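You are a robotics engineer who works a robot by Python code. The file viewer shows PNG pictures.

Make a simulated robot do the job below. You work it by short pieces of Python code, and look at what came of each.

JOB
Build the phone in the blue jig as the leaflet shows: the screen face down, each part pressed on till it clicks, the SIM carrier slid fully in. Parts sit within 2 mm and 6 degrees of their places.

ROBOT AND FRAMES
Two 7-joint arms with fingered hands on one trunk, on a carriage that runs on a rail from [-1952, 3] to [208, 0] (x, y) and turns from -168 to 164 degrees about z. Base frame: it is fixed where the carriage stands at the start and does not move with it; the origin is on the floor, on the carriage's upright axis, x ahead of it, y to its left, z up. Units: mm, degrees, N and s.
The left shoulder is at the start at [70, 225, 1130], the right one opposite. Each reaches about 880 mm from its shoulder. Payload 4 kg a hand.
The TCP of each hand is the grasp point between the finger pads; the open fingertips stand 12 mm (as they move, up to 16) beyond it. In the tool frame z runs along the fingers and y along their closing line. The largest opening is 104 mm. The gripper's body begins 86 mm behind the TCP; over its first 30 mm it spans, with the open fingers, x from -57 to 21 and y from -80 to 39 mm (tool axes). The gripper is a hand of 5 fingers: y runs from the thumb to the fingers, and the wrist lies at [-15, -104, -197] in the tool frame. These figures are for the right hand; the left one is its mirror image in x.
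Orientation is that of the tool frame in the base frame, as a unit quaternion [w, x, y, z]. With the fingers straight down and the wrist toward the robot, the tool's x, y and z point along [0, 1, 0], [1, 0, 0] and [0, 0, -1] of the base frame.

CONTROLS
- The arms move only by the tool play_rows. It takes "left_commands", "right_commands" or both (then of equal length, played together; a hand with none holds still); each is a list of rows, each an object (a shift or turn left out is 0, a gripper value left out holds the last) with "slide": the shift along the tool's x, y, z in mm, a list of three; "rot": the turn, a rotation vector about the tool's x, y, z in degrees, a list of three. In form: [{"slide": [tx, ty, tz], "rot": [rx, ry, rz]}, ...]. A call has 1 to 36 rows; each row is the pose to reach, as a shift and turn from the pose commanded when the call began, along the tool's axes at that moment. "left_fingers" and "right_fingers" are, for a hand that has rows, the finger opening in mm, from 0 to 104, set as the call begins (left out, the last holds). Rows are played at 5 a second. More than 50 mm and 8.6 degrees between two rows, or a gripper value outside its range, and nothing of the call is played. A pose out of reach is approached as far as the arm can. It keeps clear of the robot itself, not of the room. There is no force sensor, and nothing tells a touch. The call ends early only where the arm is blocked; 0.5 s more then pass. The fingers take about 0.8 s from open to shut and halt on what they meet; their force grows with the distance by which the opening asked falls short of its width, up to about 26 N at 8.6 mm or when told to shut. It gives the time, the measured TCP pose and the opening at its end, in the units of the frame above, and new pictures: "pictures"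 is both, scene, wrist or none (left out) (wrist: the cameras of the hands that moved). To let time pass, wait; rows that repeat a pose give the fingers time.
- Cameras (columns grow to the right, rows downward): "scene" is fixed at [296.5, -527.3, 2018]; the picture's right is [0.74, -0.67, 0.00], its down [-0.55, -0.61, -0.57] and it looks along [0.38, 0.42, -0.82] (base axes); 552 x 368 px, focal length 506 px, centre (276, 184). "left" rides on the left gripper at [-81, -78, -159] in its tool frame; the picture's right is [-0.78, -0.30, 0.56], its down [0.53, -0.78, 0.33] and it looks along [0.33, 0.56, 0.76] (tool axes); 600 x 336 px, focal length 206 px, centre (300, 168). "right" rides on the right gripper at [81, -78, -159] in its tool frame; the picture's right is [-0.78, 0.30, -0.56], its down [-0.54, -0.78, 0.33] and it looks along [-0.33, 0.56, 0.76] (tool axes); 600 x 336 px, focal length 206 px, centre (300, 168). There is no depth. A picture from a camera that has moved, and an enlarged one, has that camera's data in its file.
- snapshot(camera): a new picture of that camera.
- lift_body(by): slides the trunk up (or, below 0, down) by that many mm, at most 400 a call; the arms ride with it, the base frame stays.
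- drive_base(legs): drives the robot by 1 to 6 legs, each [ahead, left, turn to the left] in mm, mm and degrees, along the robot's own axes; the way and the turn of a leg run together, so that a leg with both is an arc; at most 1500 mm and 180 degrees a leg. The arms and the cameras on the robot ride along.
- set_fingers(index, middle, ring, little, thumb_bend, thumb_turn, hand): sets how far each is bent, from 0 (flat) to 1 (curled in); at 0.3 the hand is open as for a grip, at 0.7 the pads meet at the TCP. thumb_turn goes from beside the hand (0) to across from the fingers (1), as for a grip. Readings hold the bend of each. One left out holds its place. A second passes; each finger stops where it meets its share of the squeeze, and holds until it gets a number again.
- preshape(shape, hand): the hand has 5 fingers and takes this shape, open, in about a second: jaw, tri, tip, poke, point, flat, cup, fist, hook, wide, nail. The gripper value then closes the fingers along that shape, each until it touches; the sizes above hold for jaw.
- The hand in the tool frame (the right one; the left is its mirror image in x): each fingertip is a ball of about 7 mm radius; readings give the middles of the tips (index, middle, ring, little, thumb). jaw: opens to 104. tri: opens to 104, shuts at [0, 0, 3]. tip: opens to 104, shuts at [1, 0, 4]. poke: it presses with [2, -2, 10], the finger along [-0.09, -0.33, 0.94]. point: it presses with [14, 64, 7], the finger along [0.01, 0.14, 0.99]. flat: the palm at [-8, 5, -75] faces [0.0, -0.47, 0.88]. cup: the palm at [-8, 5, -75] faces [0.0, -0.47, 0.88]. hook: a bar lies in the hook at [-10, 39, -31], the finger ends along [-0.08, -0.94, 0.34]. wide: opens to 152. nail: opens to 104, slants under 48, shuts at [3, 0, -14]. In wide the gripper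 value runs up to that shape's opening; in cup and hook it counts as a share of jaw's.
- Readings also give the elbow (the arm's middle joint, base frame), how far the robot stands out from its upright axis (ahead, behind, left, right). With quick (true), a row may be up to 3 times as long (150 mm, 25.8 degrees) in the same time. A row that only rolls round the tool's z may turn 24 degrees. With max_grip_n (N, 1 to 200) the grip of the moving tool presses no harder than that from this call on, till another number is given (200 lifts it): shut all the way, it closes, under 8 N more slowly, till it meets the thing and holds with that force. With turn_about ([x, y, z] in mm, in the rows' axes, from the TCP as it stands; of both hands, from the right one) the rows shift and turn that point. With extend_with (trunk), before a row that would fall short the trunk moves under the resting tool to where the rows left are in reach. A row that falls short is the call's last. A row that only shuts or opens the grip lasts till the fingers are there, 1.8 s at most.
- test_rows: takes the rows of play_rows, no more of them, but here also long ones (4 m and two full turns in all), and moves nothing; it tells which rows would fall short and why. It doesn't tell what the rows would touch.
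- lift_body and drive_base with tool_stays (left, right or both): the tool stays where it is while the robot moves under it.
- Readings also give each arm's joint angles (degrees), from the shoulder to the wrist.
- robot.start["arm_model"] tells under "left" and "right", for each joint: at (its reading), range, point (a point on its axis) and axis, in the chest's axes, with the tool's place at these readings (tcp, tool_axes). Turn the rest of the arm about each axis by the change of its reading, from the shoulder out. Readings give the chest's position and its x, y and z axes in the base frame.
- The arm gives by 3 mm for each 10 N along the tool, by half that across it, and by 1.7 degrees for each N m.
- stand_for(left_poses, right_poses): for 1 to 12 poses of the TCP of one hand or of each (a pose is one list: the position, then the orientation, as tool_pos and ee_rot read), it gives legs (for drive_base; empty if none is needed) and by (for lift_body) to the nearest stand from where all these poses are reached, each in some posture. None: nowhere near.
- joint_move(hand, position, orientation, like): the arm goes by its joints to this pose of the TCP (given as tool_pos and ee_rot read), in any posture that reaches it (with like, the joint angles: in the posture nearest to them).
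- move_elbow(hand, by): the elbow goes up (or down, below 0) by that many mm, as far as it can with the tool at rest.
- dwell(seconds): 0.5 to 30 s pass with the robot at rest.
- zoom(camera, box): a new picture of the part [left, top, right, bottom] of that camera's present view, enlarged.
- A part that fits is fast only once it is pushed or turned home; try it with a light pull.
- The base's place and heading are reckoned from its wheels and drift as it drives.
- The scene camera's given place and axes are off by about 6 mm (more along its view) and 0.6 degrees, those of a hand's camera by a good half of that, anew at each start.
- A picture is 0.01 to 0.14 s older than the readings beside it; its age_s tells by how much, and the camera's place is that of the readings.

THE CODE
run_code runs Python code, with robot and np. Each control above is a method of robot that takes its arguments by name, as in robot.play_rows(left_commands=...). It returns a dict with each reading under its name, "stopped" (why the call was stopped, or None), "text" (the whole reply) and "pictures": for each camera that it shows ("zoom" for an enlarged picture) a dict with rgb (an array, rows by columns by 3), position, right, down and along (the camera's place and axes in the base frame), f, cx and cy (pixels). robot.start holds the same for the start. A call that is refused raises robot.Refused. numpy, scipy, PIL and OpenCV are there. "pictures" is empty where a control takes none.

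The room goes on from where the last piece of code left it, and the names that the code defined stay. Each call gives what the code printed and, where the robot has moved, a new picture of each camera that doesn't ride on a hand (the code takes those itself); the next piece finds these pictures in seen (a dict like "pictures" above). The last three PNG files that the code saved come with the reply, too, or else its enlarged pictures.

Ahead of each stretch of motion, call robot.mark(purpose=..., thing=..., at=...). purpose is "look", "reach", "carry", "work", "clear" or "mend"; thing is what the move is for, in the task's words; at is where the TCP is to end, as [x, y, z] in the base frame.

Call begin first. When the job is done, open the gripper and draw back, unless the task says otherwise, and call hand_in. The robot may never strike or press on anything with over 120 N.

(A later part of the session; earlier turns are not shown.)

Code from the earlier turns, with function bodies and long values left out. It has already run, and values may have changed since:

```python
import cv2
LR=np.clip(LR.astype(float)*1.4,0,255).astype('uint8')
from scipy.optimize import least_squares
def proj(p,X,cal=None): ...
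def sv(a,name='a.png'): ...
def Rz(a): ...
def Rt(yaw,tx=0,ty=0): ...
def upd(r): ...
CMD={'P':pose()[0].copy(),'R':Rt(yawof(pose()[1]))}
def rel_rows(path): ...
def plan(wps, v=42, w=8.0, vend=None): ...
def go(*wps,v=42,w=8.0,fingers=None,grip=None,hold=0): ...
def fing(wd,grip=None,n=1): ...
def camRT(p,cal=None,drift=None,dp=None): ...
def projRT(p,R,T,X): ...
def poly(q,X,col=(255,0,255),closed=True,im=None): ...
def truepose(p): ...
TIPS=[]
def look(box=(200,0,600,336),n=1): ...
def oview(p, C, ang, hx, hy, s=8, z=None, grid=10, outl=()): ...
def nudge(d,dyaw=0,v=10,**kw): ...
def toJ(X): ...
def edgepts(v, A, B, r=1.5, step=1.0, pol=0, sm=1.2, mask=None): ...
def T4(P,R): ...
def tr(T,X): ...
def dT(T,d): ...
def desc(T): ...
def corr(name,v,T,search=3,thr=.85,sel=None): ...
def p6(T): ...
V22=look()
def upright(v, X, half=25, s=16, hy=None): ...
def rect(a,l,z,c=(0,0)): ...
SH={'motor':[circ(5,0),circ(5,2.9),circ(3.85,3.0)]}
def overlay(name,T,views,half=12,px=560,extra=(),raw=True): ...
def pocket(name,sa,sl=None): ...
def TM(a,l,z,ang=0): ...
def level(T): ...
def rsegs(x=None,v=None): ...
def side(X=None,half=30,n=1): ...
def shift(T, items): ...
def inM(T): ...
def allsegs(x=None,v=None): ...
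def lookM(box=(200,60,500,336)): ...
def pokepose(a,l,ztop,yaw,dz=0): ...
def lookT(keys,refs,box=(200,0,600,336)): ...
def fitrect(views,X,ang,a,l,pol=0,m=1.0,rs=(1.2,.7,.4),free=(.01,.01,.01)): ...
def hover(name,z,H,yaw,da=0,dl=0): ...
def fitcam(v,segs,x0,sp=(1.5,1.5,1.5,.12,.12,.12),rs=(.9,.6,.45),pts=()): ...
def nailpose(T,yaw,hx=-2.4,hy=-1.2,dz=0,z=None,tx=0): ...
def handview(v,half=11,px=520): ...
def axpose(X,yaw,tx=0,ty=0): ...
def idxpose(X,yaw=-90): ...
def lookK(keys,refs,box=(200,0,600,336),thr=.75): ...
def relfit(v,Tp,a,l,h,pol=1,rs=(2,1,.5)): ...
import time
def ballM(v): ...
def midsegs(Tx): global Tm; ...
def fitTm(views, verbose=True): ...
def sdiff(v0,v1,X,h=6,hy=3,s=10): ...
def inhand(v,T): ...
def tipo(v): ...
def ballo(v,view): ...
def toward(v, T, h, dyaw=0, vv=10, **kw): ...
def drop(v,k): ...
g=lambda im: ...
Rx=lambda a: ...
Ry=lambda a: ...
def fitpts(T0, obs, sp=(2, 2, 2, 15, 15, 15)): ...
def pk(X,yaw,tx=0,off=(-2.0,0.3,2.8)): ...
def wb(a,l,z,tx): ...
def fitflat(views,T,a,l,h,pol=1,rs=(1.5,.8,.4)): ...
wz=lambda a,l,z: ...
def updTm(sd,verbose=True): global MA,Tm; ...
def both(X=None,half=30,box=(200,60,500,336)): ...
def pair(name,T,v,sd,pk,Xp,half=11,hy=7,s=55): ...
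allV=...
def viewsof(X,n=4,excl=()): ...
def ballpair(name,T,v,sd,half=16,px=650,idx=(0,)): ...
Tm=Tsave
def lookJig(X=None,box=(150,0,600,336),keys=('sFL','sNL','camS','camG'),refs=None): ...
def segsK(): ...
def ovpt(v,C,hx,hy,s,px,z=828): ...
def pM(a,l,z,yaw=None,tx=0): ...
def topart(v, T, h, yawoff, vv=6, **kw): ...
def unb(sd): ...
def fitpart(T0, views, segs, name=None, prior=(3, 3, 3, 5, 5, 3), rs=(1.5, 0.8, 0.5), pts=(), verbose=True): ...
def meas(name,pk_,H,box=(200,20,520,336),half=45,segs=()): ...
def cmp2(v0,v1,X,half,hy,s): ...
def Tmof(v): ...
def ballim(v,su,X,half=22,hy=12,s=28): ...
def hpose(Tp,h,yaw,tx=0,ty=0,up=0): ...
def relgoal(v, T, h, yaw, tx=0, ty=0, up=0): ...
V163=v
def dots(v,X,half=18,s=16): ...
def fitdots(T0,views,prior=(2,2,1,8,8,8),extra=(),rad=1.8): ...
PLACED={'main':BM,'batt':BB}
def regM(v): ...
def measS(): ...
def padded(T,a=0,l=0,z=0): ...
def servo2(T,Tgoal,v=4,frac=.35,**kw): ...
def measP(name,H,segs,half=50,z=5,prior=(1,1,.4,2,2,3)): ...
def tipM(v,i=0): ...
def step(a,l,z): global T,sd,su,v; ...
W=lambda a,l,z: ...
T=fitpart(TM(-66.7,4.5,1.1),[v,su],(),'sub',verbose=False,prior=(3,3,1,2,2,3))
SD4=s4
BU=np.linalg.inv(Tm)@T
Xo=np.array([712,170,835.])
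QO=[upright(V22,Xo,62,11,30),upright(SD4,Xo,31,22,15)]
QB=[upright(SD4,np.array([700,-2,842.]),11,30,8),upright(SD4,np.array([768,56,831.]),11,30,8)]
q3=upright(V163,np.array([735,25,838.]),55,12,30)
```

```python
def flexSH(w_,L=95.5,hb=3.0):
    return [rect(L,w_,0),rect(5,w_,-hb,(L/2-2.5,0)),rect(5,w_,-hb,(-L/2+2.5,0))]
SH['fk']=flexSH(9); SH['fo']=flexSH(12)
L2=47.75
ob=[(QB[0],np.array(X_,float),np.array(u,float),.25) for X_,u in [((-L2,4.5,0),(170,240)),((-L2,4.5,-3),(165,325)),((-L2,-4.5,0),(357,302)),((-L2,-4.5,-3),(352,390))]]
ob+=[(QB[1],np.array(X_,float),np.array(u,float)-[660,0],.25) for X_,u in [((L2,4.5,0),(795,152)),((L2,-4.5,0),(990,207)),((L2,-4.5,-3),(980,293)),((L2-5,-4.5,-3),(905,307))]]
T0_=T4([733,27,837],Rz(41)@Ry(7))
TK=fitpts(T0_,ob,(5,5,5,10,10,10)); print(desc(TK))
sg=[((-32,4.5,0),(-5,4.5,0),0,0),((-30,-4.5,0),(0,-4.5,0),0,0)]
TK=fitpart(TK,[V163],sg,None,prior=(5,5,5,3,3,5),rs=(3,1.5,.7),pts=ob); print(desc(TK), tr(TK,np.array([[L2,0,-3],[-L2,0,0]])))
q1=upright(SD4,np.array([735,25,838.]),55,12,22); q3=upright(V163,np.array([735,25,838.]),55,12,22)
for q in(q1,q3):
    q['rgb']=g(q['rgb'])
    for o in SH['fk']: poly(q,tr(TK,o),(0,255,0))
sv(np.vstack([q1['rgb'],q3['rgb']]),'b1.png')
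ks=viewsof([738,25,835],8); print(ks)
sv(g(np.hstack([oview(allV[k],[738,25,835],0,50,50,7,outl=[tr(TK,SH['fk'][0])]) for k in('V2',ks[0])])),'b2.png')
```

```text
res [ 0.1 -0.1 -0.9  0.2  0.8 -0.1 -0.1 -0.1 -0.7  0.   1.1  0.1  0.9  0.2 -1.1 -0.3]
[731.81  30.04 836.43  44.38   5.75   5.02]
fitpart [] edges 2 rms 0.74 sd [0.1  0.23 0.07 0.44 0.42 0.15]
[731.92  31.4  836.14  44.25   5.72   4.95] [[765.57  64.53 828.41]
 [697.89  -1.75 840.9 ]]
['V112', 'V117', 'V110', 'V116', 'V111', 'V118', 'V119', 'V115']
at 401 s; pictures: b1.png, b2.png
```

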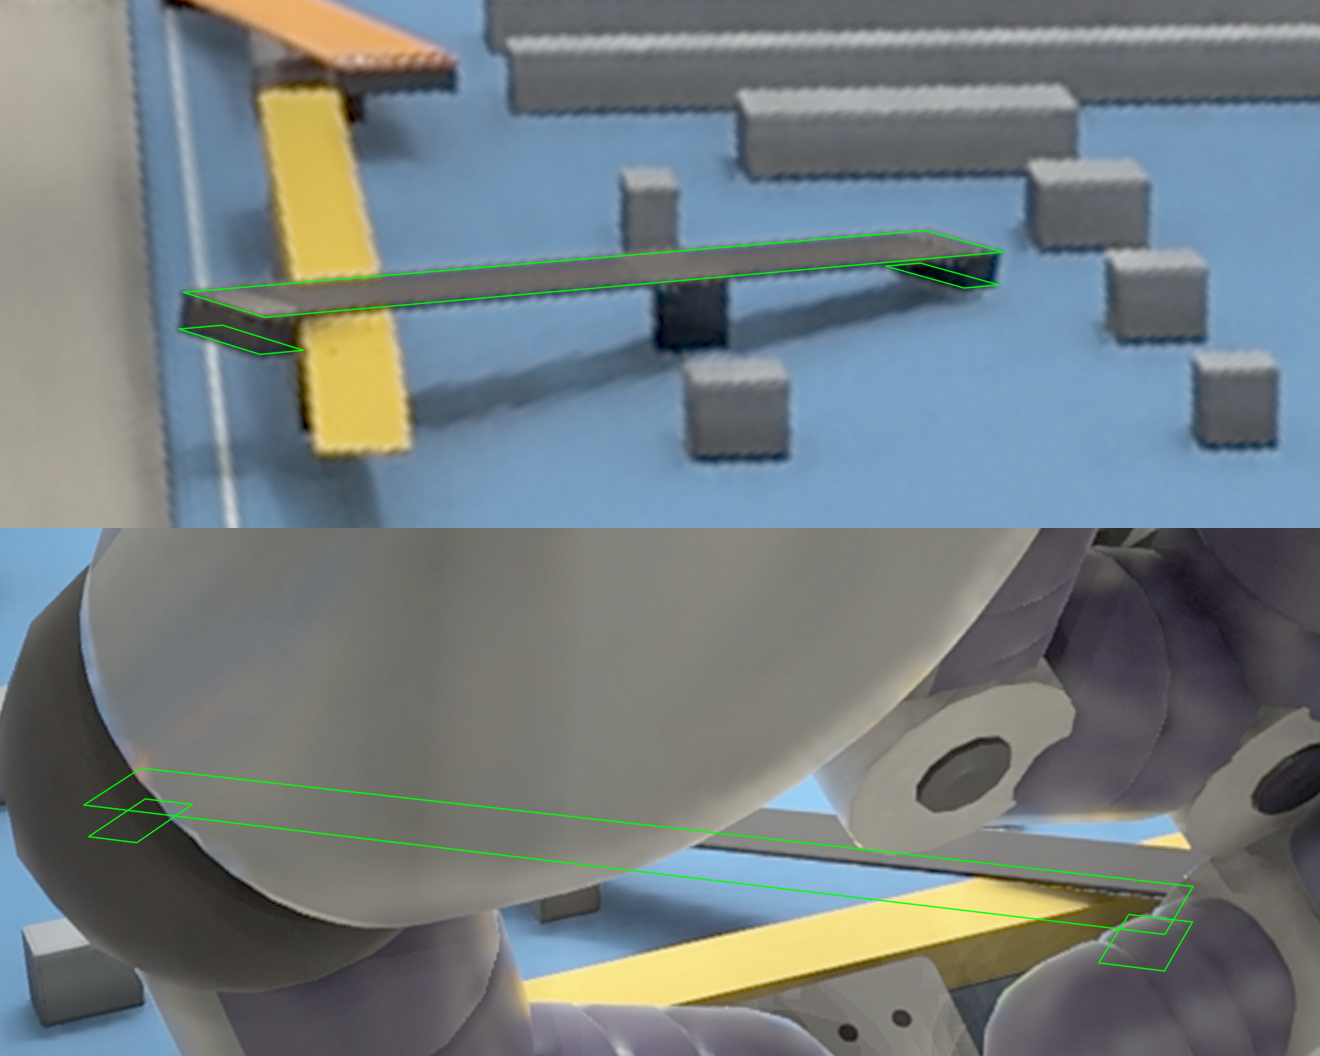

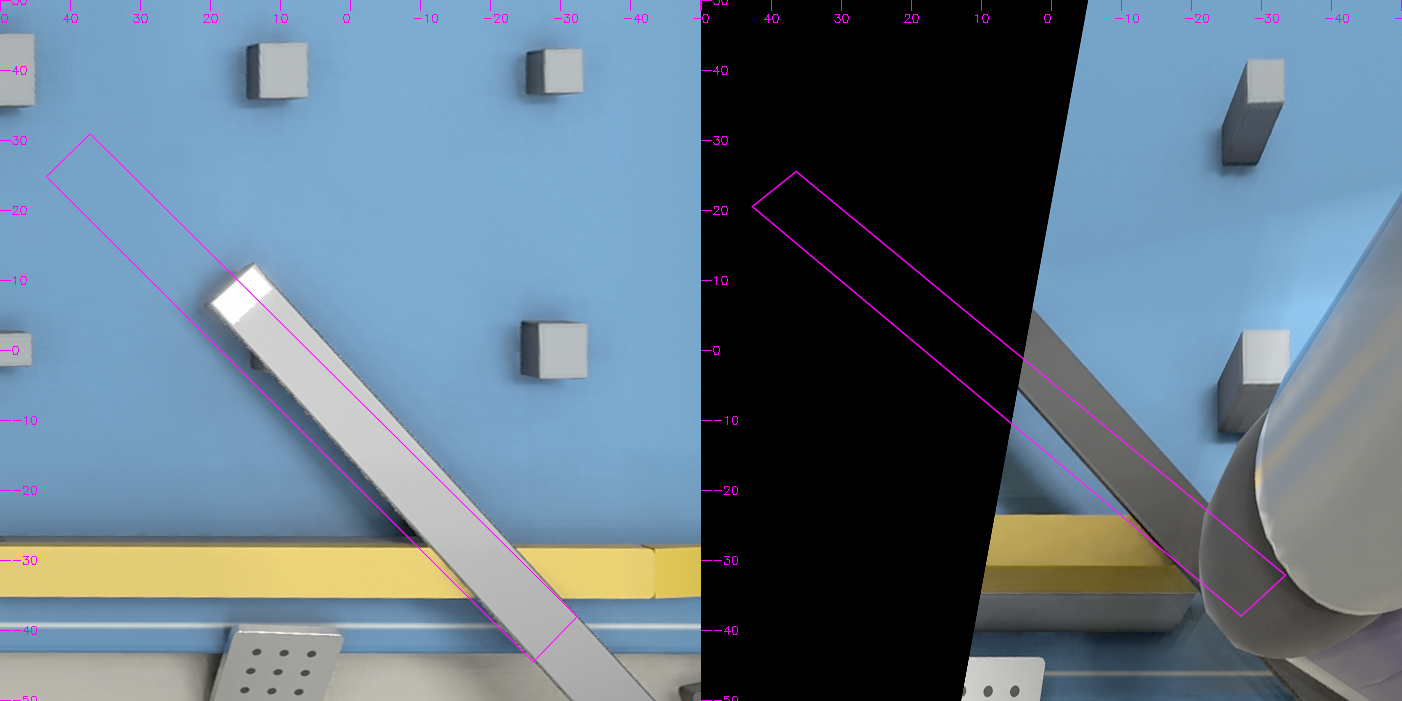

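```python
for s_,w_,t_ in TIPS:
    if s_=='nail' and w_<6: print(w_,t_[[0,2]].tolist())
r_=TK[:3,3]-SD4['position']; r_/=np.linalg.norm(r_)
sg=[((-32,4.5,0),(-5,4.5,0),0,0),((-30,-4.5,0),(0,-4.5,0),0,0)]
TK=fitpart(dT(TK,np.r_[-7.5*r_,0,0,-2]),[V163],sg,None,prior=(5,5,5,3,3,5),rs=(2,1,.7),pts=ob); print(desc(TK), tr(TK,np.array([[L2,0,-3],[-L2,0,0]])))
q1=upright(SD4,np.array([735,25,838.]),55,12,22); q3=upright(V163,np.array([735,25,838.]),55,12,22)
for q in(q1,q3):
    q['rgb']=g(q['rgb'])
    for o in SH['fk']: poly(q,tr(TK,o),(0,255,0))
sv(np.vstack([q1['rgb'],q3['rgb']]),'b1.png')
```

```text
3.5 [[-3.3, 6.7, -13.4], [-2.7, -13.1, -14.9]]
3.5 [[-3.3, 6.7, -13.4], [-2.7, -13.1, -14.9]]
3.5 [[-3.3, 6.7, -13.4], [-2.7, -13.1, -14.9]]
3.5 [[-3.3, 6.7, -13.4], [-2.7, -13.1, -14.9]]
3.5 [[-3.3, 6.7, -13.4], [-2.7, -13.1, -14.9]]
3.5 [[-3.3, 6.7, -13.4], [-2.7, -13.1, -14.9]]
3.7 [[-4.2, 7.7, -14.7], [-3.0, -12.2, -14.2]]
0.2 [[-5.0, 3.5, -14.2], [-2.6, -7.2, -16.1]]
0.2 [[-5.0, 3.5, -14.2], [-2.6, -7.2, -16.1]]
2.0 [[-4.0, 5.2, -14.6], [-3.4, -12.1, -15.0]]
2.0 [[-4.0, 5.2, -14.6], [-3.4, -12.1, -15.0]]
1.8 [[-4.0, 5.2, -14.6], [-3.4, -12.1, -15.0]]
3.2 [[-4.9, 7.1, -14.2], [-3.3, -12.4, -15.4]]
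3.1 [[-4.9, 7.1, -14.2], [-3.3, -12.4, -15.4]]
3.1 [[-4.9, 7.1, -14.2], [-3.3, -12.4, -15.4]]
3.1 [[-4.9, 7.1, -14.2], [-3.3, -12.4, -15.4]]
3.1 [[-4.9, 7.1, -14.2], [-3.3, -12.4, -15.4]]
1.9 [[-4.9, 7.1, -14.2], [-3.6, -11.1, -14.3]]
1.5 [[-3.7, 6.2, -13.8], [-3.6, -10.7, -14.8]]
1.0 [[-4.9, 5.2, -15.0], [-3.1, -11.4, -14.2]]
1.0 [[-4.9, 5.2, -15.0], [-3.1, -11.4, -14.2]]
0.2 [[-3.8, 3.7, -12.3], [-2.4, -6.9, -17.9]]
4.4 [[-4.2, 6.5, -15.0], [-3.2, -10.8, -14.1]]
3.5 [[-4.2, 6.5, -15.0], [-3.2, -10.8, -14.1]]
1.9 [[-6.2, 6.9, -13.4], [-3.2, -10.8, -14.1]]
1.9 [[-6.2, 6.9, -13.4], [-3.2, -10.8, -14.1]]
1.9 [[-6.2, 6.9, -13.4], [-3.2, -10.8, -14.1]]
4.5 [[-5.0, 8.5, -13.1], [-3.2, -11.9, -14.8]]
3.8 [[-5.0, 8.5, -13.1], [-3.2, -11.9, -14.8]]
3.8 [[-5.0, 8.5, -13.1], [-3.2, -11.9, -14.8]]
3.8 [[-5.0, 8.5, -13.1], [-3.2, -11.9, -14.8]]
3.8 [[-5.0, 8.5, -13.1], [-3.2, -11.9, -14.8]]
fitpart [] edges 2 rms 0.52 sd [0.1  0.22 0.06 0.4  0.35 0.15]
[731.46  25.99 837.27  44.73   5.84   4.19] [[764.84  59.36 829.43]
 [697.72  -7.44 842.13]]
at 401 s; pictures: b1.png
```

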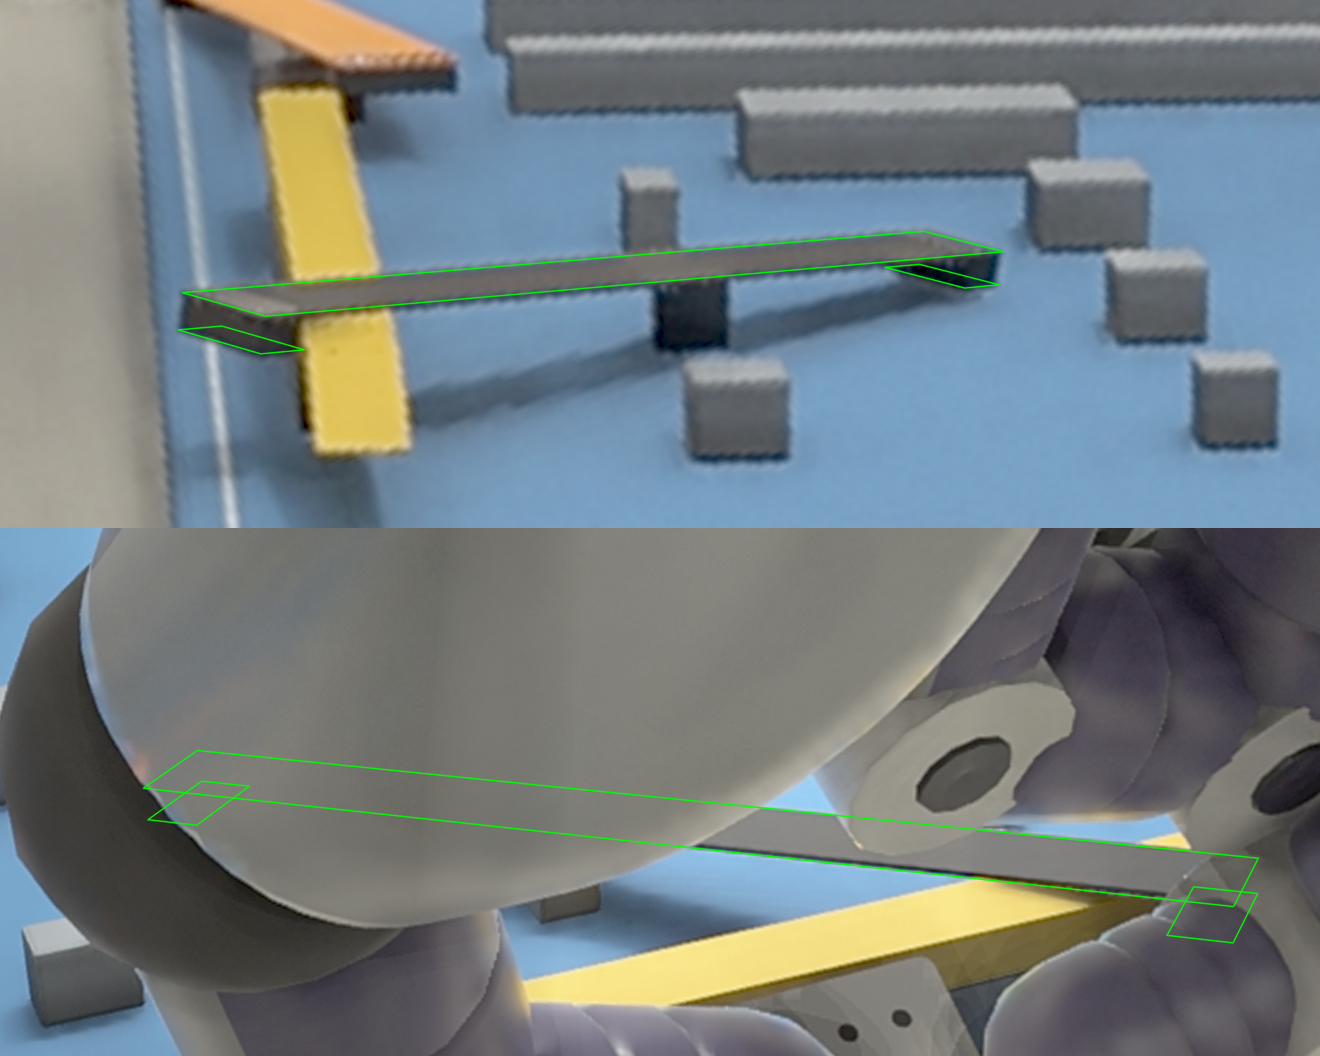

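```python
def gripT(Tp,h,yawoff,up=0): return p6(Tp@np.linalg.inv(T4(np.array(h,float)+[0,0,up],Rt(yawoff).T)))
def gripcmd(v,Tp,h,yawoff,up=0):
    p=gripT(Tp,h,yawoff,up); p[:3]-=truepose(v)[0]-CMD['P']; return p
hK=(-3.7,-1.2,-10.2); yoK=-86
p=gripT(TK,hK,yoK,15); p[:3]+=[1.2,-0.5,0]; print(p)
wps=[[795,-150,895,-8],[745,0,868,-36,p[4],p[5]],list(p)]
t_=robot.test_rows(left_commands=rel_rows(plan(wps+[list(gripT(TK,hK,yoK))],36,8)))['text']; print(t_)
if t_.startswith('every'):
    robot.mark(purpose='reach',thing='black flex cable',at=[float(x) for x in gripT(TK,hK,yoK)[:3]])
    upd(robot.preshape(shape='nail',hand='left'))
    go(*wps,v=28,w=7,fingers=11,grip=8,hold=1)
    time.sleep(1); v=look((150,0,600,336)); V189=v; s4=side(TK[:3,3],70); print(v['w'],v['tips'][[0,4]])
    def flexim(name,T,v,sd,half=58,s=12,hy=(34,18),extra=(),X=None):
        out=[]
        for w_,h_ in zip((v,sd),hy):
            q=upright(w_,T[:3,3] if X is None else X,half,s,h_); q['rgb']=g(q['rgb'])
            for o in SH[name]: poly(q,tr(T,o),(0,255,0))
            for o in extra: poly(q,o,(255,0,255))
            out.append(q['rgb'])
        return np.vstack(out)
    sv(flexim('fk',TK,v,s4))
```

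```text
[736.58  27.56 841.58 -41.26   4.58  -5.54]
every row is in reach
left fingertips at the last pose, as now bent (base frame): [[731.0, 25.0, 824.0], [742.0, 38.0, 873.0], [751.0, 53.0, 879.0], [759.0, 62.0, 885.0], [732.0, 27.0, 868.0]]
t 405.4 at [734.3  27.4 844.4] err [-2.28 -0.16  2.82] rot err [-0.03 -0.33  0.1 ] w 12.7
side reg 7 [-0.94 -0.34 -0.16 -0.06  0.1  -0.13]
12.7 [[ -2.6  12.9 -13.7]
 [ -2.7 -14.1 -15. ]]
at 405 s; pictures: scene, a.png
```

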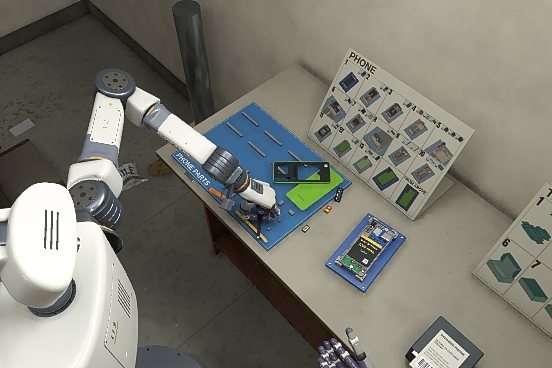

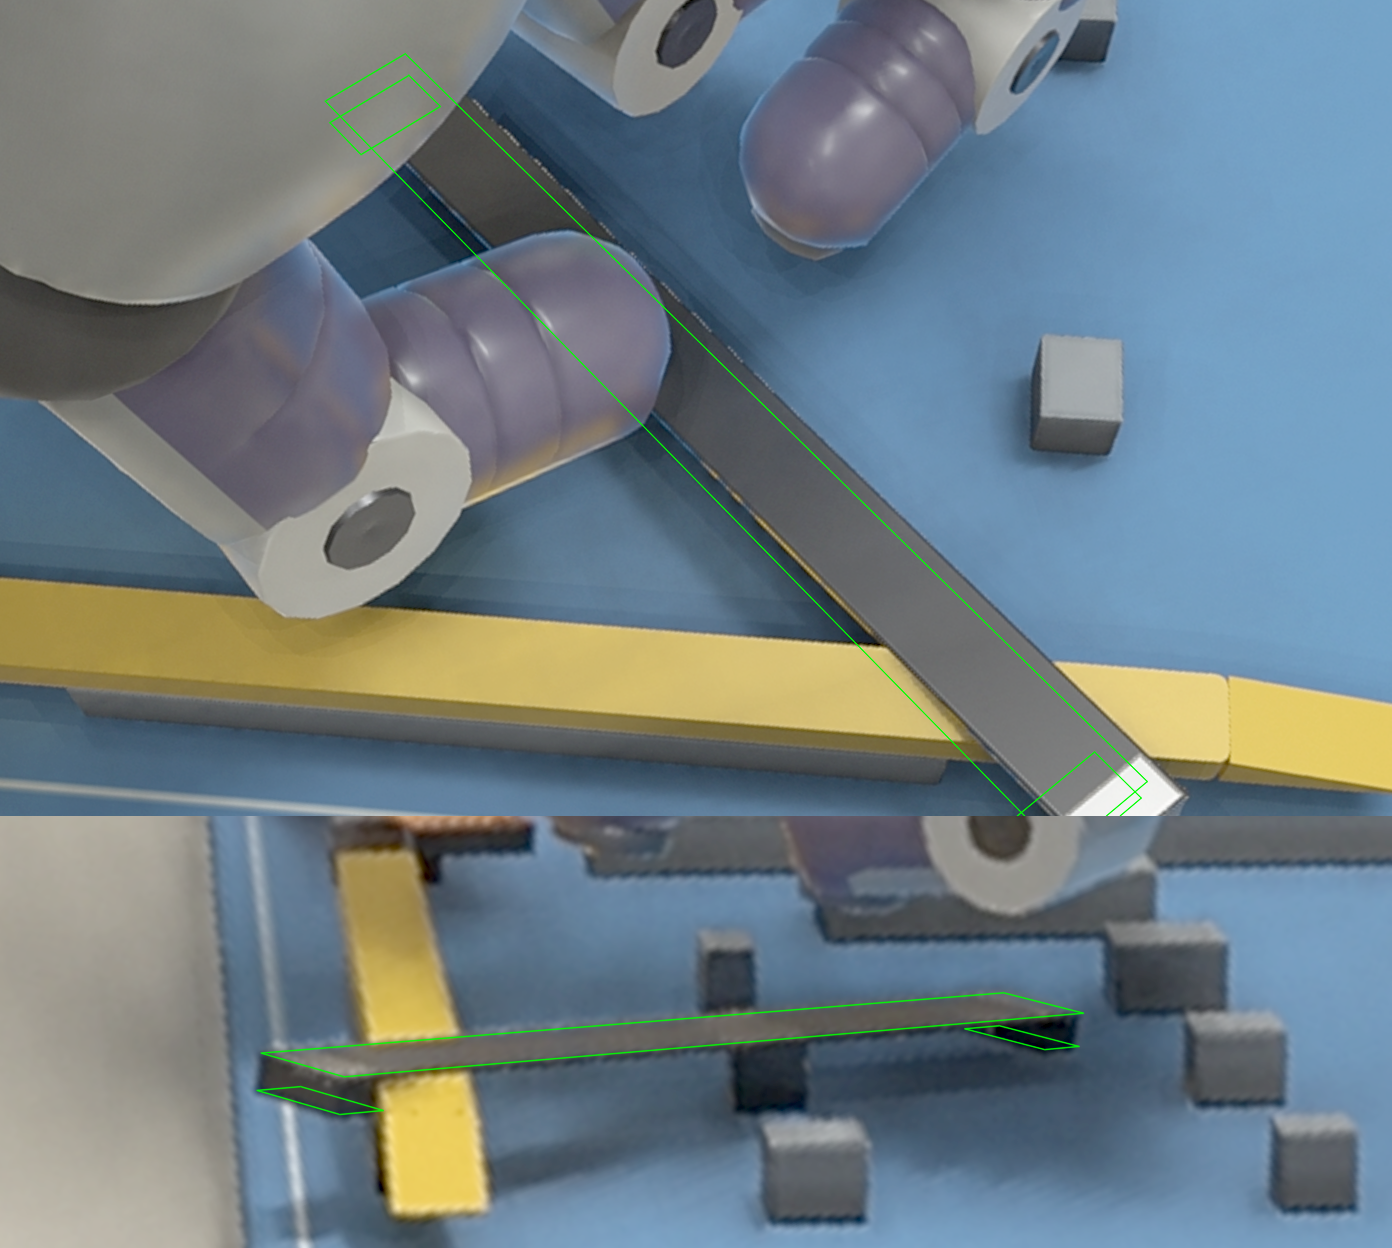

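```python
def flexsegs(w_,vi,rng=((-46,-10),(8,30)),ends=(-1,)):
    S=[]
    for a0,a1 in rng: S+=[((a0,w_/2,0),(a1,w_/2,0),0,vi),((a0,-w_/2,0),(a1,-w_/2,0),0,vi)]
    return S
q=upright(v,TK[:3,3],58,12,45)
qe=upright(v,tr(TK,np.array([-44,-1.5,0])),12,25,10)
sv(g(qe['rgb']),'b1.png')
T=fitpart(dT(TK,[1.3,-2,0,0,0,0]),[v],flexsegs(9,0),None,prior=(5,5,5,3,3,5),rs=(1.5,.8,.5),pts=ob); print(desc(T),inhand(v,T)[:3,3])
sv(flexim('fk',T,v,s4,hy=(42,18)))
```

```text
fitpart [] edges 4 rms 0.56 sd [0.1  0.11 0.09 0.57 0.55 0.09]
[731.27  24.04 837.68  45.03   5.93   3.41] [-3.88  0.47  7.1 ]
at 405 s; pictures: b1.png, a.png
```

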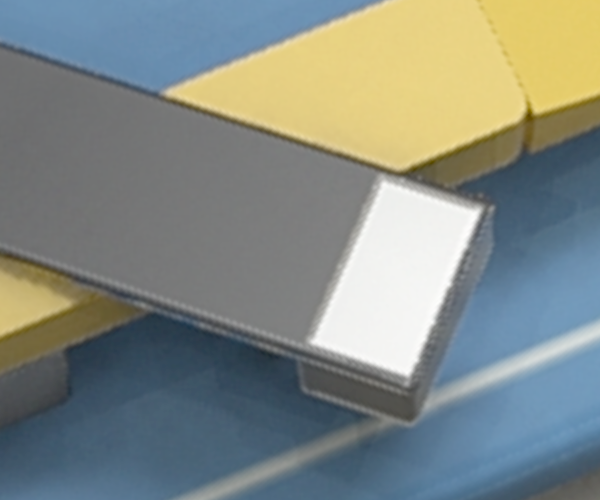

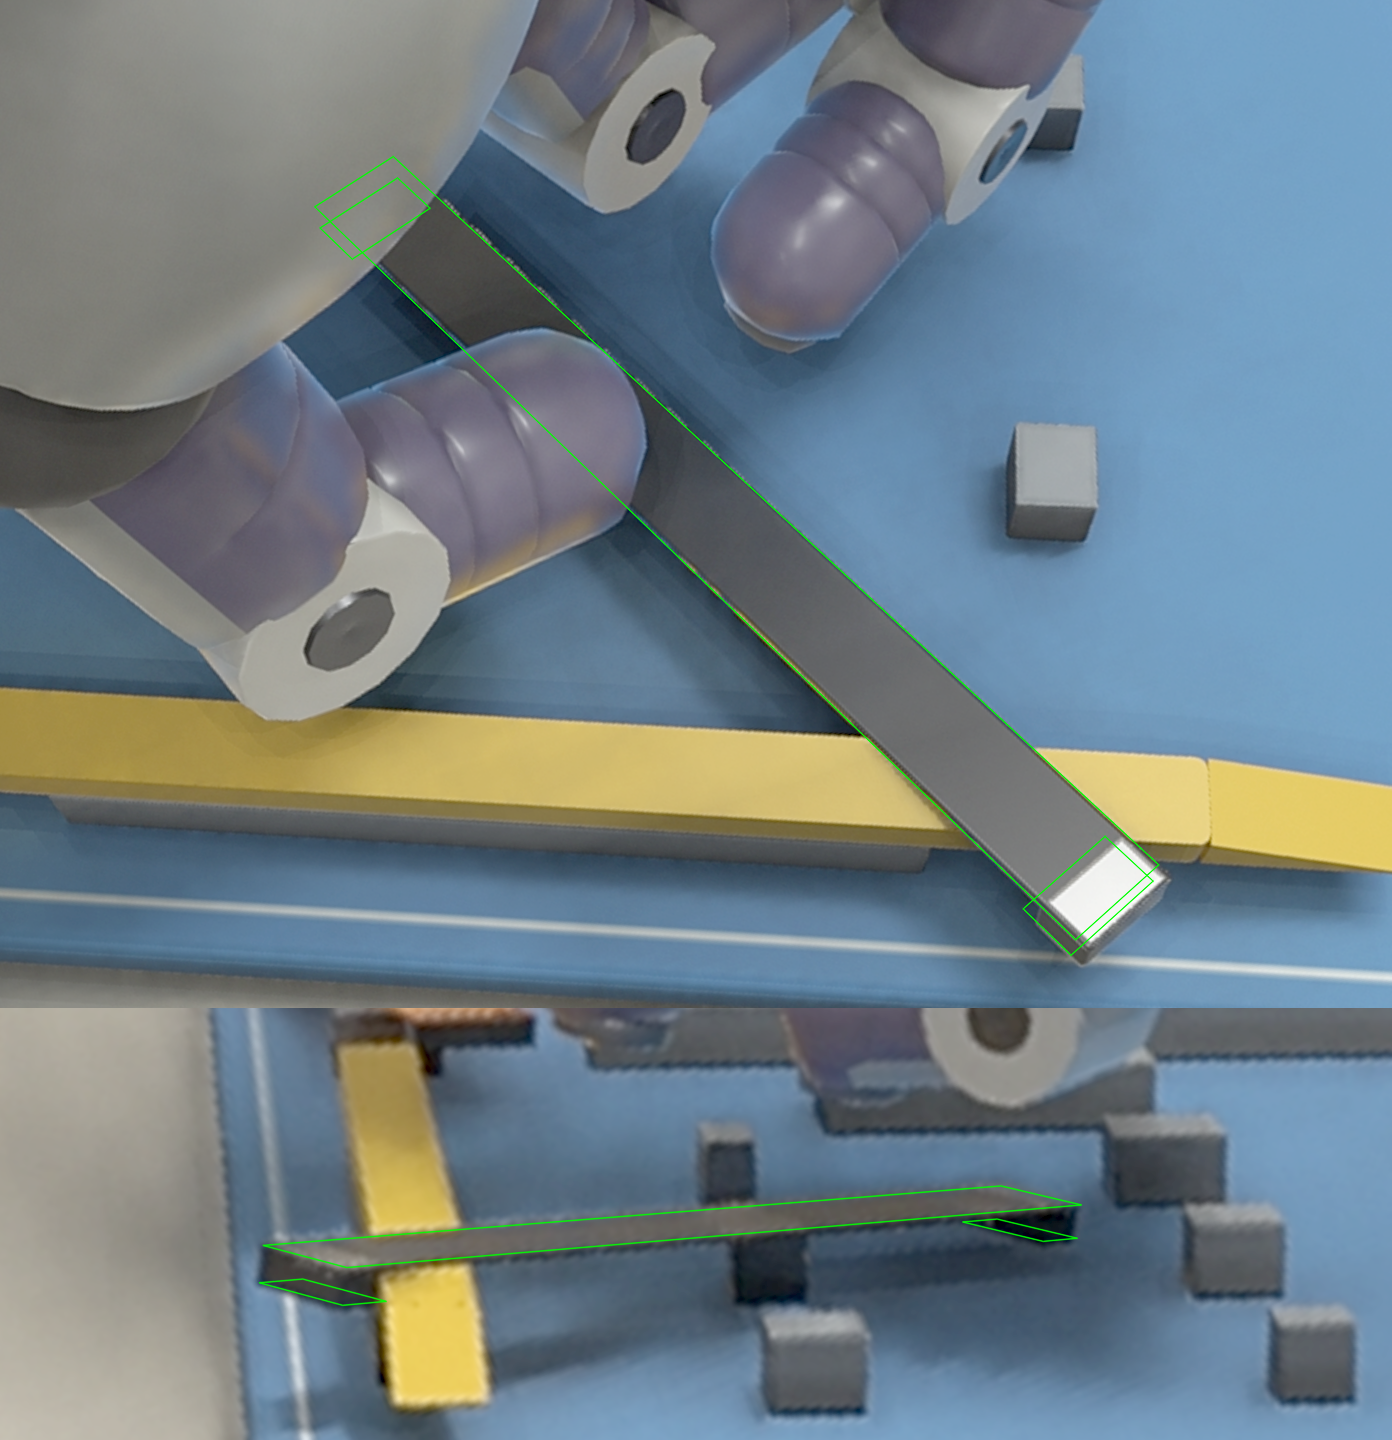

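```python
def fitjoint(T0,views,segs,pts=(),prior=(5,5,5,3,3,5),sd0=1.2,rs=(1.5,.8,.5),name=None):
    # as fitpart, but views[0] (the hand camera) may shift as well
    d=np.zeros(6); v0=views[0]; dp0=np.array(v0.get('dp',np.zeros(6)),float).copy(); e=np.zeros(3); rob=lambda z:np.sign(z)*np.sqrt(2*np.log1p(z*z/2))
    for r in rs:
        T=dT(T0,d); D=[]; v0['dp']=dp0+np.r_[e,0,0,0]; e1=e.copy()
        for i,v in enumerate(views):
            RT=camRT(v); k0=v['f']/np.linalg.norm(T[:3,3]-RT[1])
            for A,B,pol,vi in segs:
                if vi is not None and vi!=i: continue
                A=np.array(A,float); B=np.array(B,float); t,U,N,k=edgepts(v,tr(T,A),tr(T,B),r*(3 if v['cam']=='right' else 1),pol=pol)
                if len(t)>1: D.append((i,v,RT,A+np.outer(t,B-A),U,N,k0,1/np.sqrt(max(len(t),4)/4)))
            if name:
                cs=corr(name,v,T,max(r*2,1.5),.85 if v['cam']!='right' else .8)
                if cs: D.append((i,v,RT,np.array([c[0] for c in cs]),np.array([c[1] for c in cs]),None,k0,1))
        def f(x):
            T=dT(T0,x[:6]); o=[]
            for i,v,RT,X,U,N,k0,w in D:
                R_=projRT(v,RT[0],RT[1]+(x[6:]-e1 if i==0 else 0),tr(T,X))-U
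                o.append(rob(((R_*N).sum(1) if N is not None else R_.ravel())/k0/.1)*w)
            o+=[(proj(q,tr(T,X))-uv)/(q['f']/np.linalg.norm(T[:3,3]-q['position']))/s_ for q,X,uv,s_ in pts]
            return np.r_[np.concatenate(o),x[:6]/np.array(prior),x[6:]/sd0]
        s=least_squares(f,np.r_[d,e]); d=s.x[:6]; e=s.x[6:]
    v0['dp']=dp0+np.r_[e,0,0,0]; T=dT(T0,d); print('joint e',e,'rms %.2f'%np.sqrt(np.mean(s.fun[:-9]**2)),desc(T),'h',inhand(v0,T)[:3,3]); return T
padseg=lambda w_,sg,vi:[((sg*43.25,-w_/2+1,0.1),(sg*43.25,w_/2-1,0.1),0,vi)]
v['dp']=np.array([1.0,1.0,0,0,0,0])
T=fitjoint(T,[v],flexsegs(9,0)+padseg(9,-1,0),pts=ob,sd0=1.5); print(truepose(v)[0]-CMD['P'])
sv(flexim('fk',T,v,s4,hy=(42,18)))
```

```text
joint e [ 0.34 -0.67 -1.51] rms 0.54 [731.26  23.71 837.75  45.01   5.92   3.82] h [-5.4  -0.23  5.7 ]
[-0.94  0.17  1.3 ]
at 405 s; pictures: a.png
```

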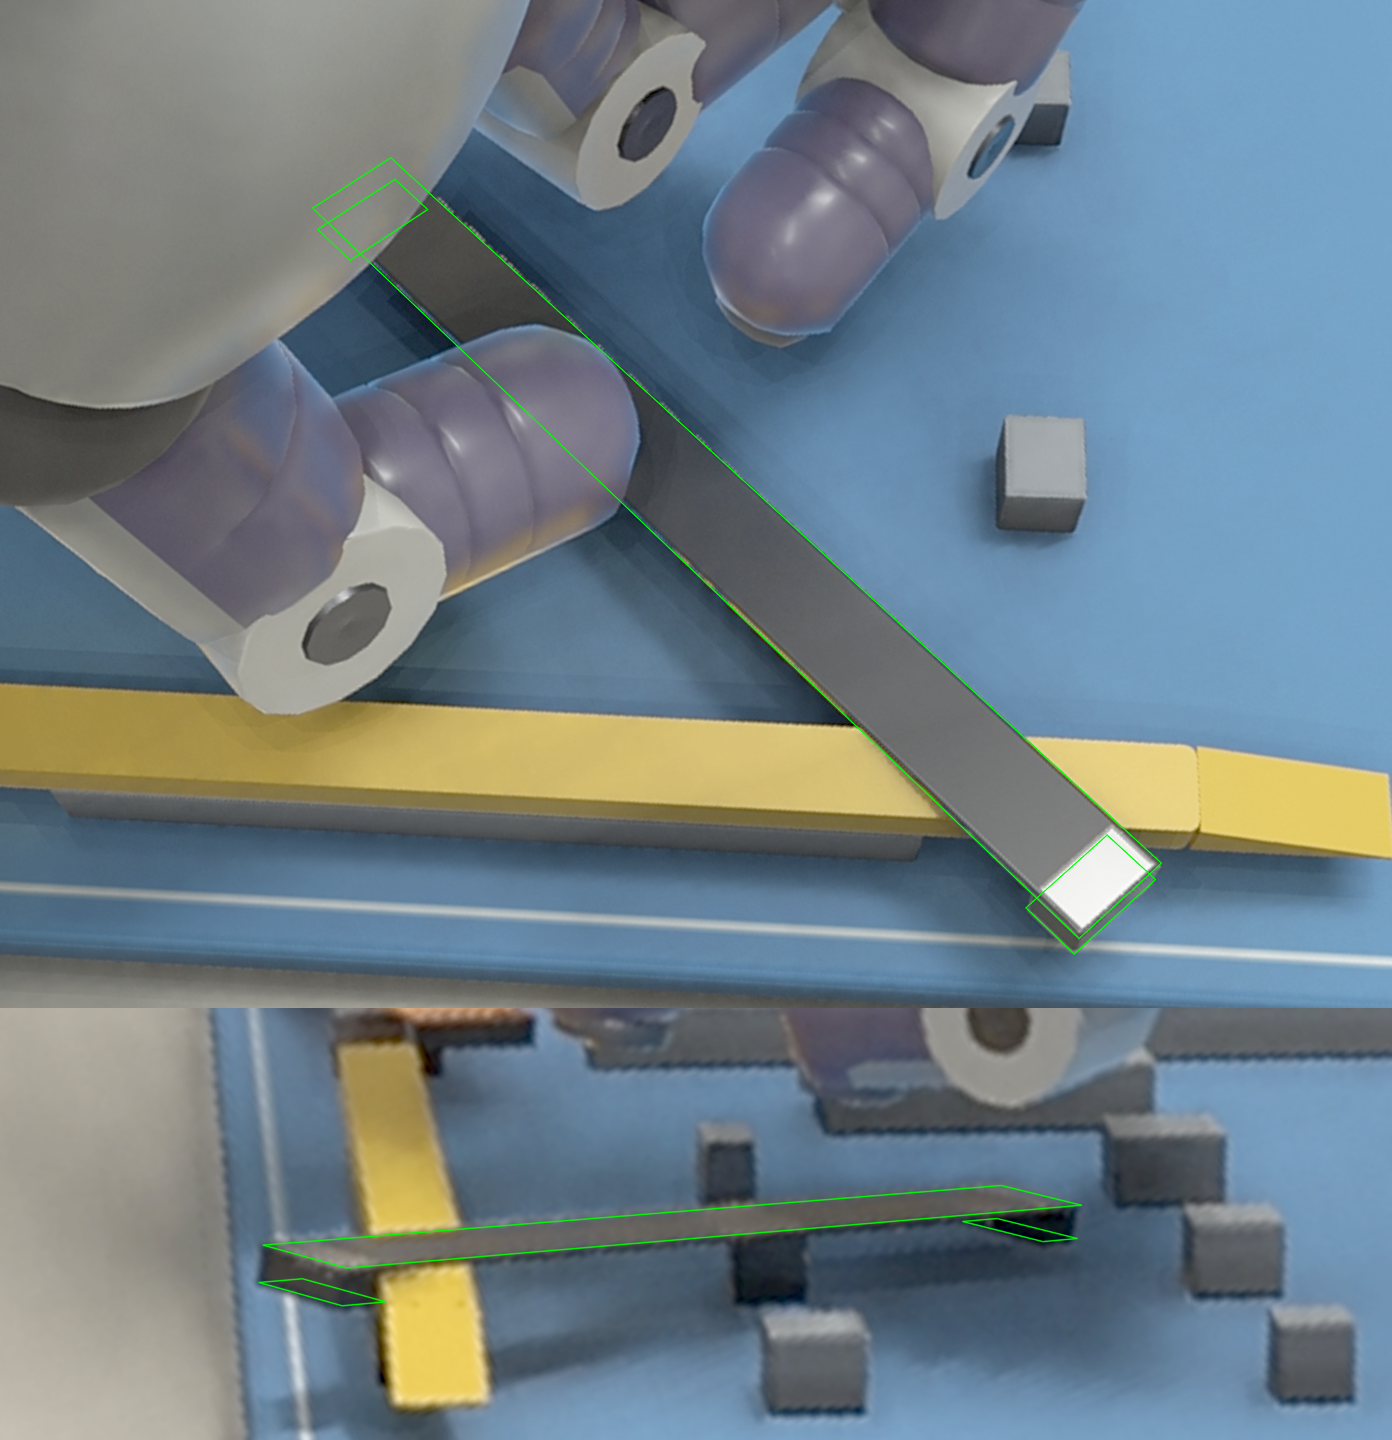

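```python
TK=T
hK=(-3.6,-0.9,-10.2)
go(list(gripcmd(v,TK,hK,yoK,5)),list(gripcmd(v,TK,hK,yoK,0.4)),v=5)
time.sleep(1); v=look((150,0,600,336)); V190=v; s4=side(TK[:3,3],70); print(v['w'],v['tips'][[0,4]])
v['dp']=np.r_[CMD['P']+[-.9,.5,.6]-truepose(v)[0],0,0,0]
T=fitjoint(TK,[v],flexsegs(9,0,((-46,-10),(12,26)))+padseg(9,-1,0),pts=ob,sd0=1.5,prior=(.3,.3,.3,.3,.3,.5)); print(truepose(v)[0]-CMD['P'])
def tipcirc(q,v,idx=(0,4)):
    P,R=truepose(v)
    for i in idx:
        B=P+R@v['tips'][i]; uv=proj(q,B); d=np.linalg.norm(B-q['position']); cv2.circle(q['rgb'],(int(uv[0]),int(uv[1])),int((8 if i==4 else 7)*q['f']/d),(255,255,0),1)
def closeup(name,T,v,sd,half=24,s=28,hy=12,extra=(),X=None):
    out=[]
    for w_ in(v,sd):
        q=upright(w_,T[:3,3]+[0,0,2] if X is None else X,half,s,hy); q['rgb']=g(q['rgb']); tipcirc(q,v)
        for o in SH[name]: poly(q,tr(T,o),(0,255,0))
        for o in extra: poly(q,o,(255,0,255))
        out.append(q['rgb'])
    return np.vstack(out)
sv(closeup('fk',T,v,s4))
```

```text
t 406.6 at [733.7  26.1 827.8] err [-0.35  0.7   1.5 ] rot err [ 0.28 -0.12 -0.22] w 12.7
side reg 7 [-0.77 -0.33 -0.06 -0.06  0.1  -0.1 ]
12.7 [[ -2.6  12.9 -13.7]
 [ -2.7 -14.1 -15. ]]
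joint e [ 1.68  0.07 -0.92] rms 0.40 [731.27  23.77 837.74  44.79   5.85   3.83] h [ -5.07  -2.07 -11.21]
[ 0.78  0.57 -0.32]
at 407 s; pictures: scene, a.png
```

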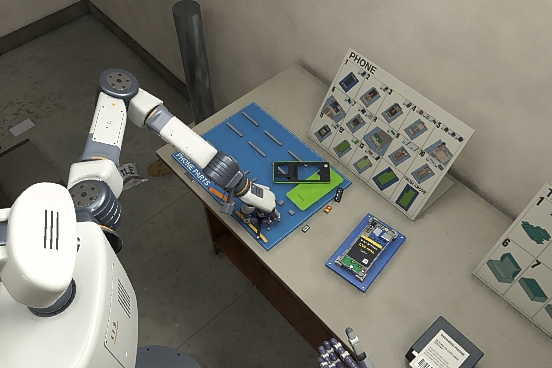

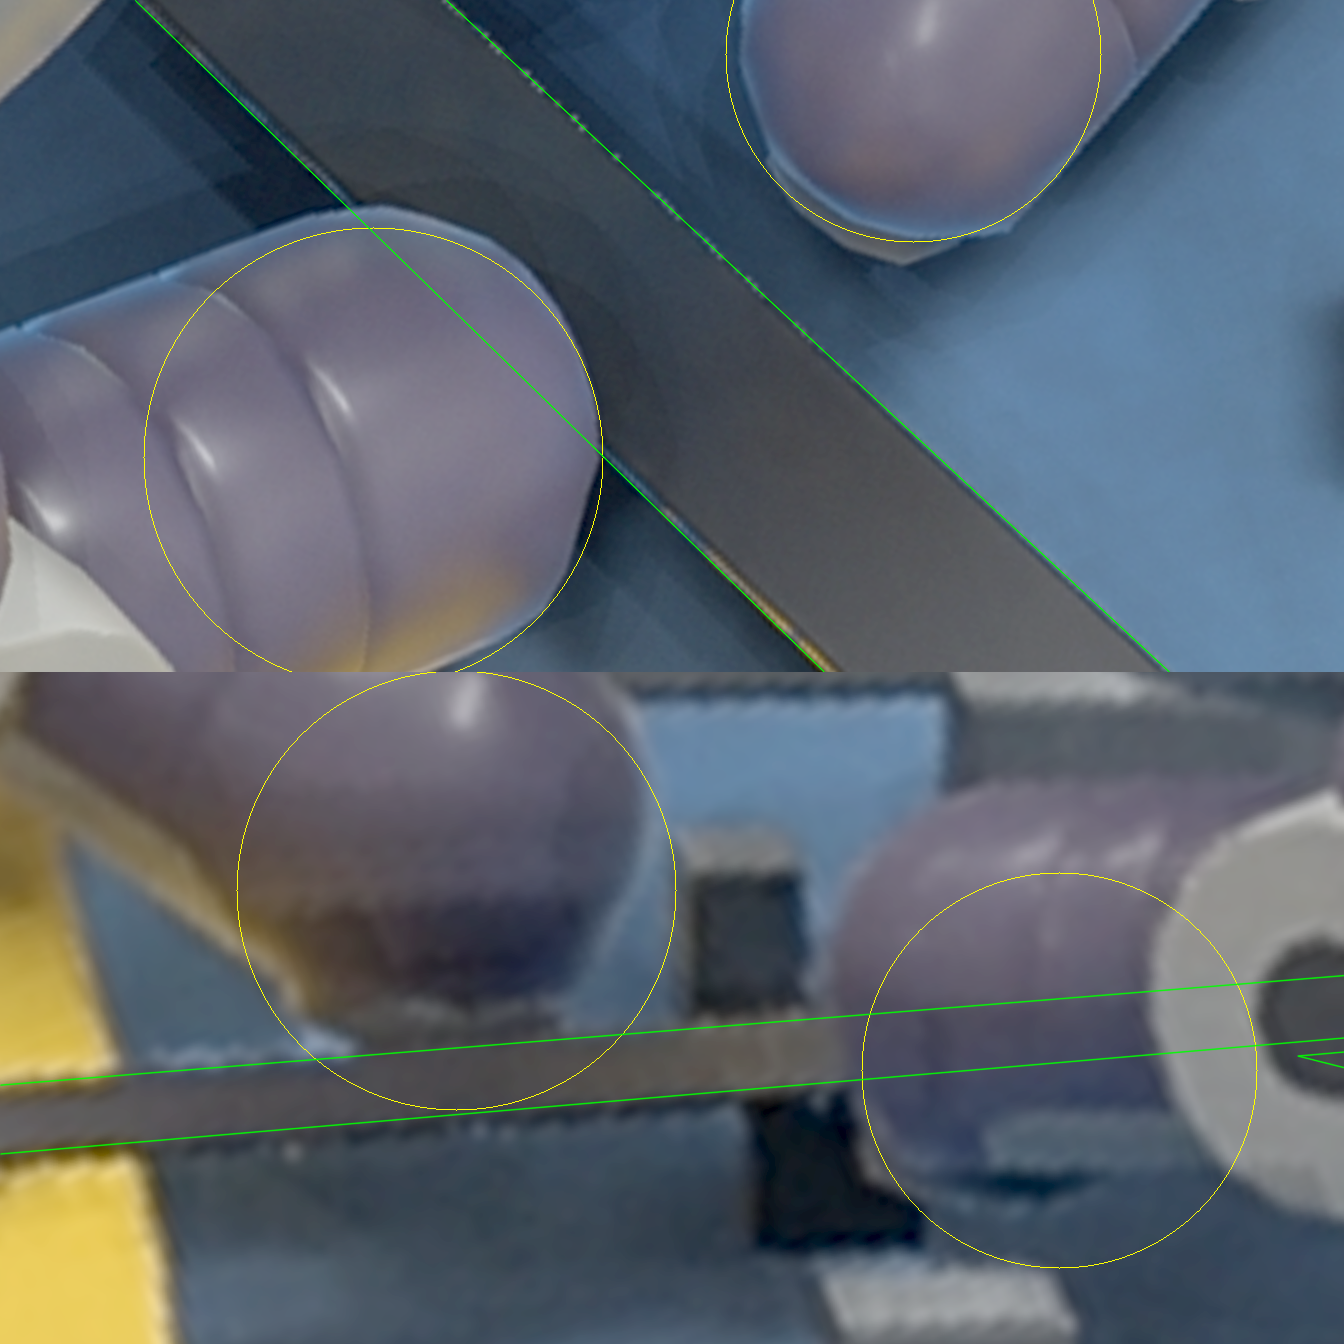

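```python
nudge(np.array([0,0,-1.1]),v=3)
fing(0,8,n=2)
time.sleep(1); v=look((150,0,600,336)); V191=v; s4=side(TK[:3,3],70); print(v['w'],v['tips'][[0,4]])
v['dp']=np.r_[CMD['P']+[-.7,.5,1.2]-truepose(v)[0],0,0,0]
T=fitjoint(TK,[v],flexsegs(9,0,((-46,-10),(12,26)))+padseg(9,-1,0),sd0=.05,prior=(2,2,.3,.5,.5,4),rs=(2.5,1.2,.6))
sv(closeup('fk',T,v,s4)); sv(flexim('fk',T,v,s4,hy=(42,18)),'b1.png')
```

```text
t 407.0 at [731.7  25.8 827.1] err [-2.35  0.4   1.9 ] rot err [ 0.28 -0.12 -0.22] w 12.7
w 3.3 [[-4.1, 7.2, -14.3], [8.9, -3.6, -50.5], [25.9, -6.4, -60.1], [35.8, -7.6, -65.8], [-3.6, -10.4, -16.2]] [-2.35  0.4   2.3 ]
side reg 7 [-0.96 -0.35 -0.   -0.06  0.09 -0.11]
3.3 [[ -4.1   7.2 -14.3]
 [ -3.6 -10.4 -16.2]]
joint e [ 0. -0.  0.] rms 0.87 [730.91  24.01 837.66  46.06   5.82   4.12] h [ -4.07  -1.41 -10.85]
at 409 s; pictures: scene, a.png, b1.png
```

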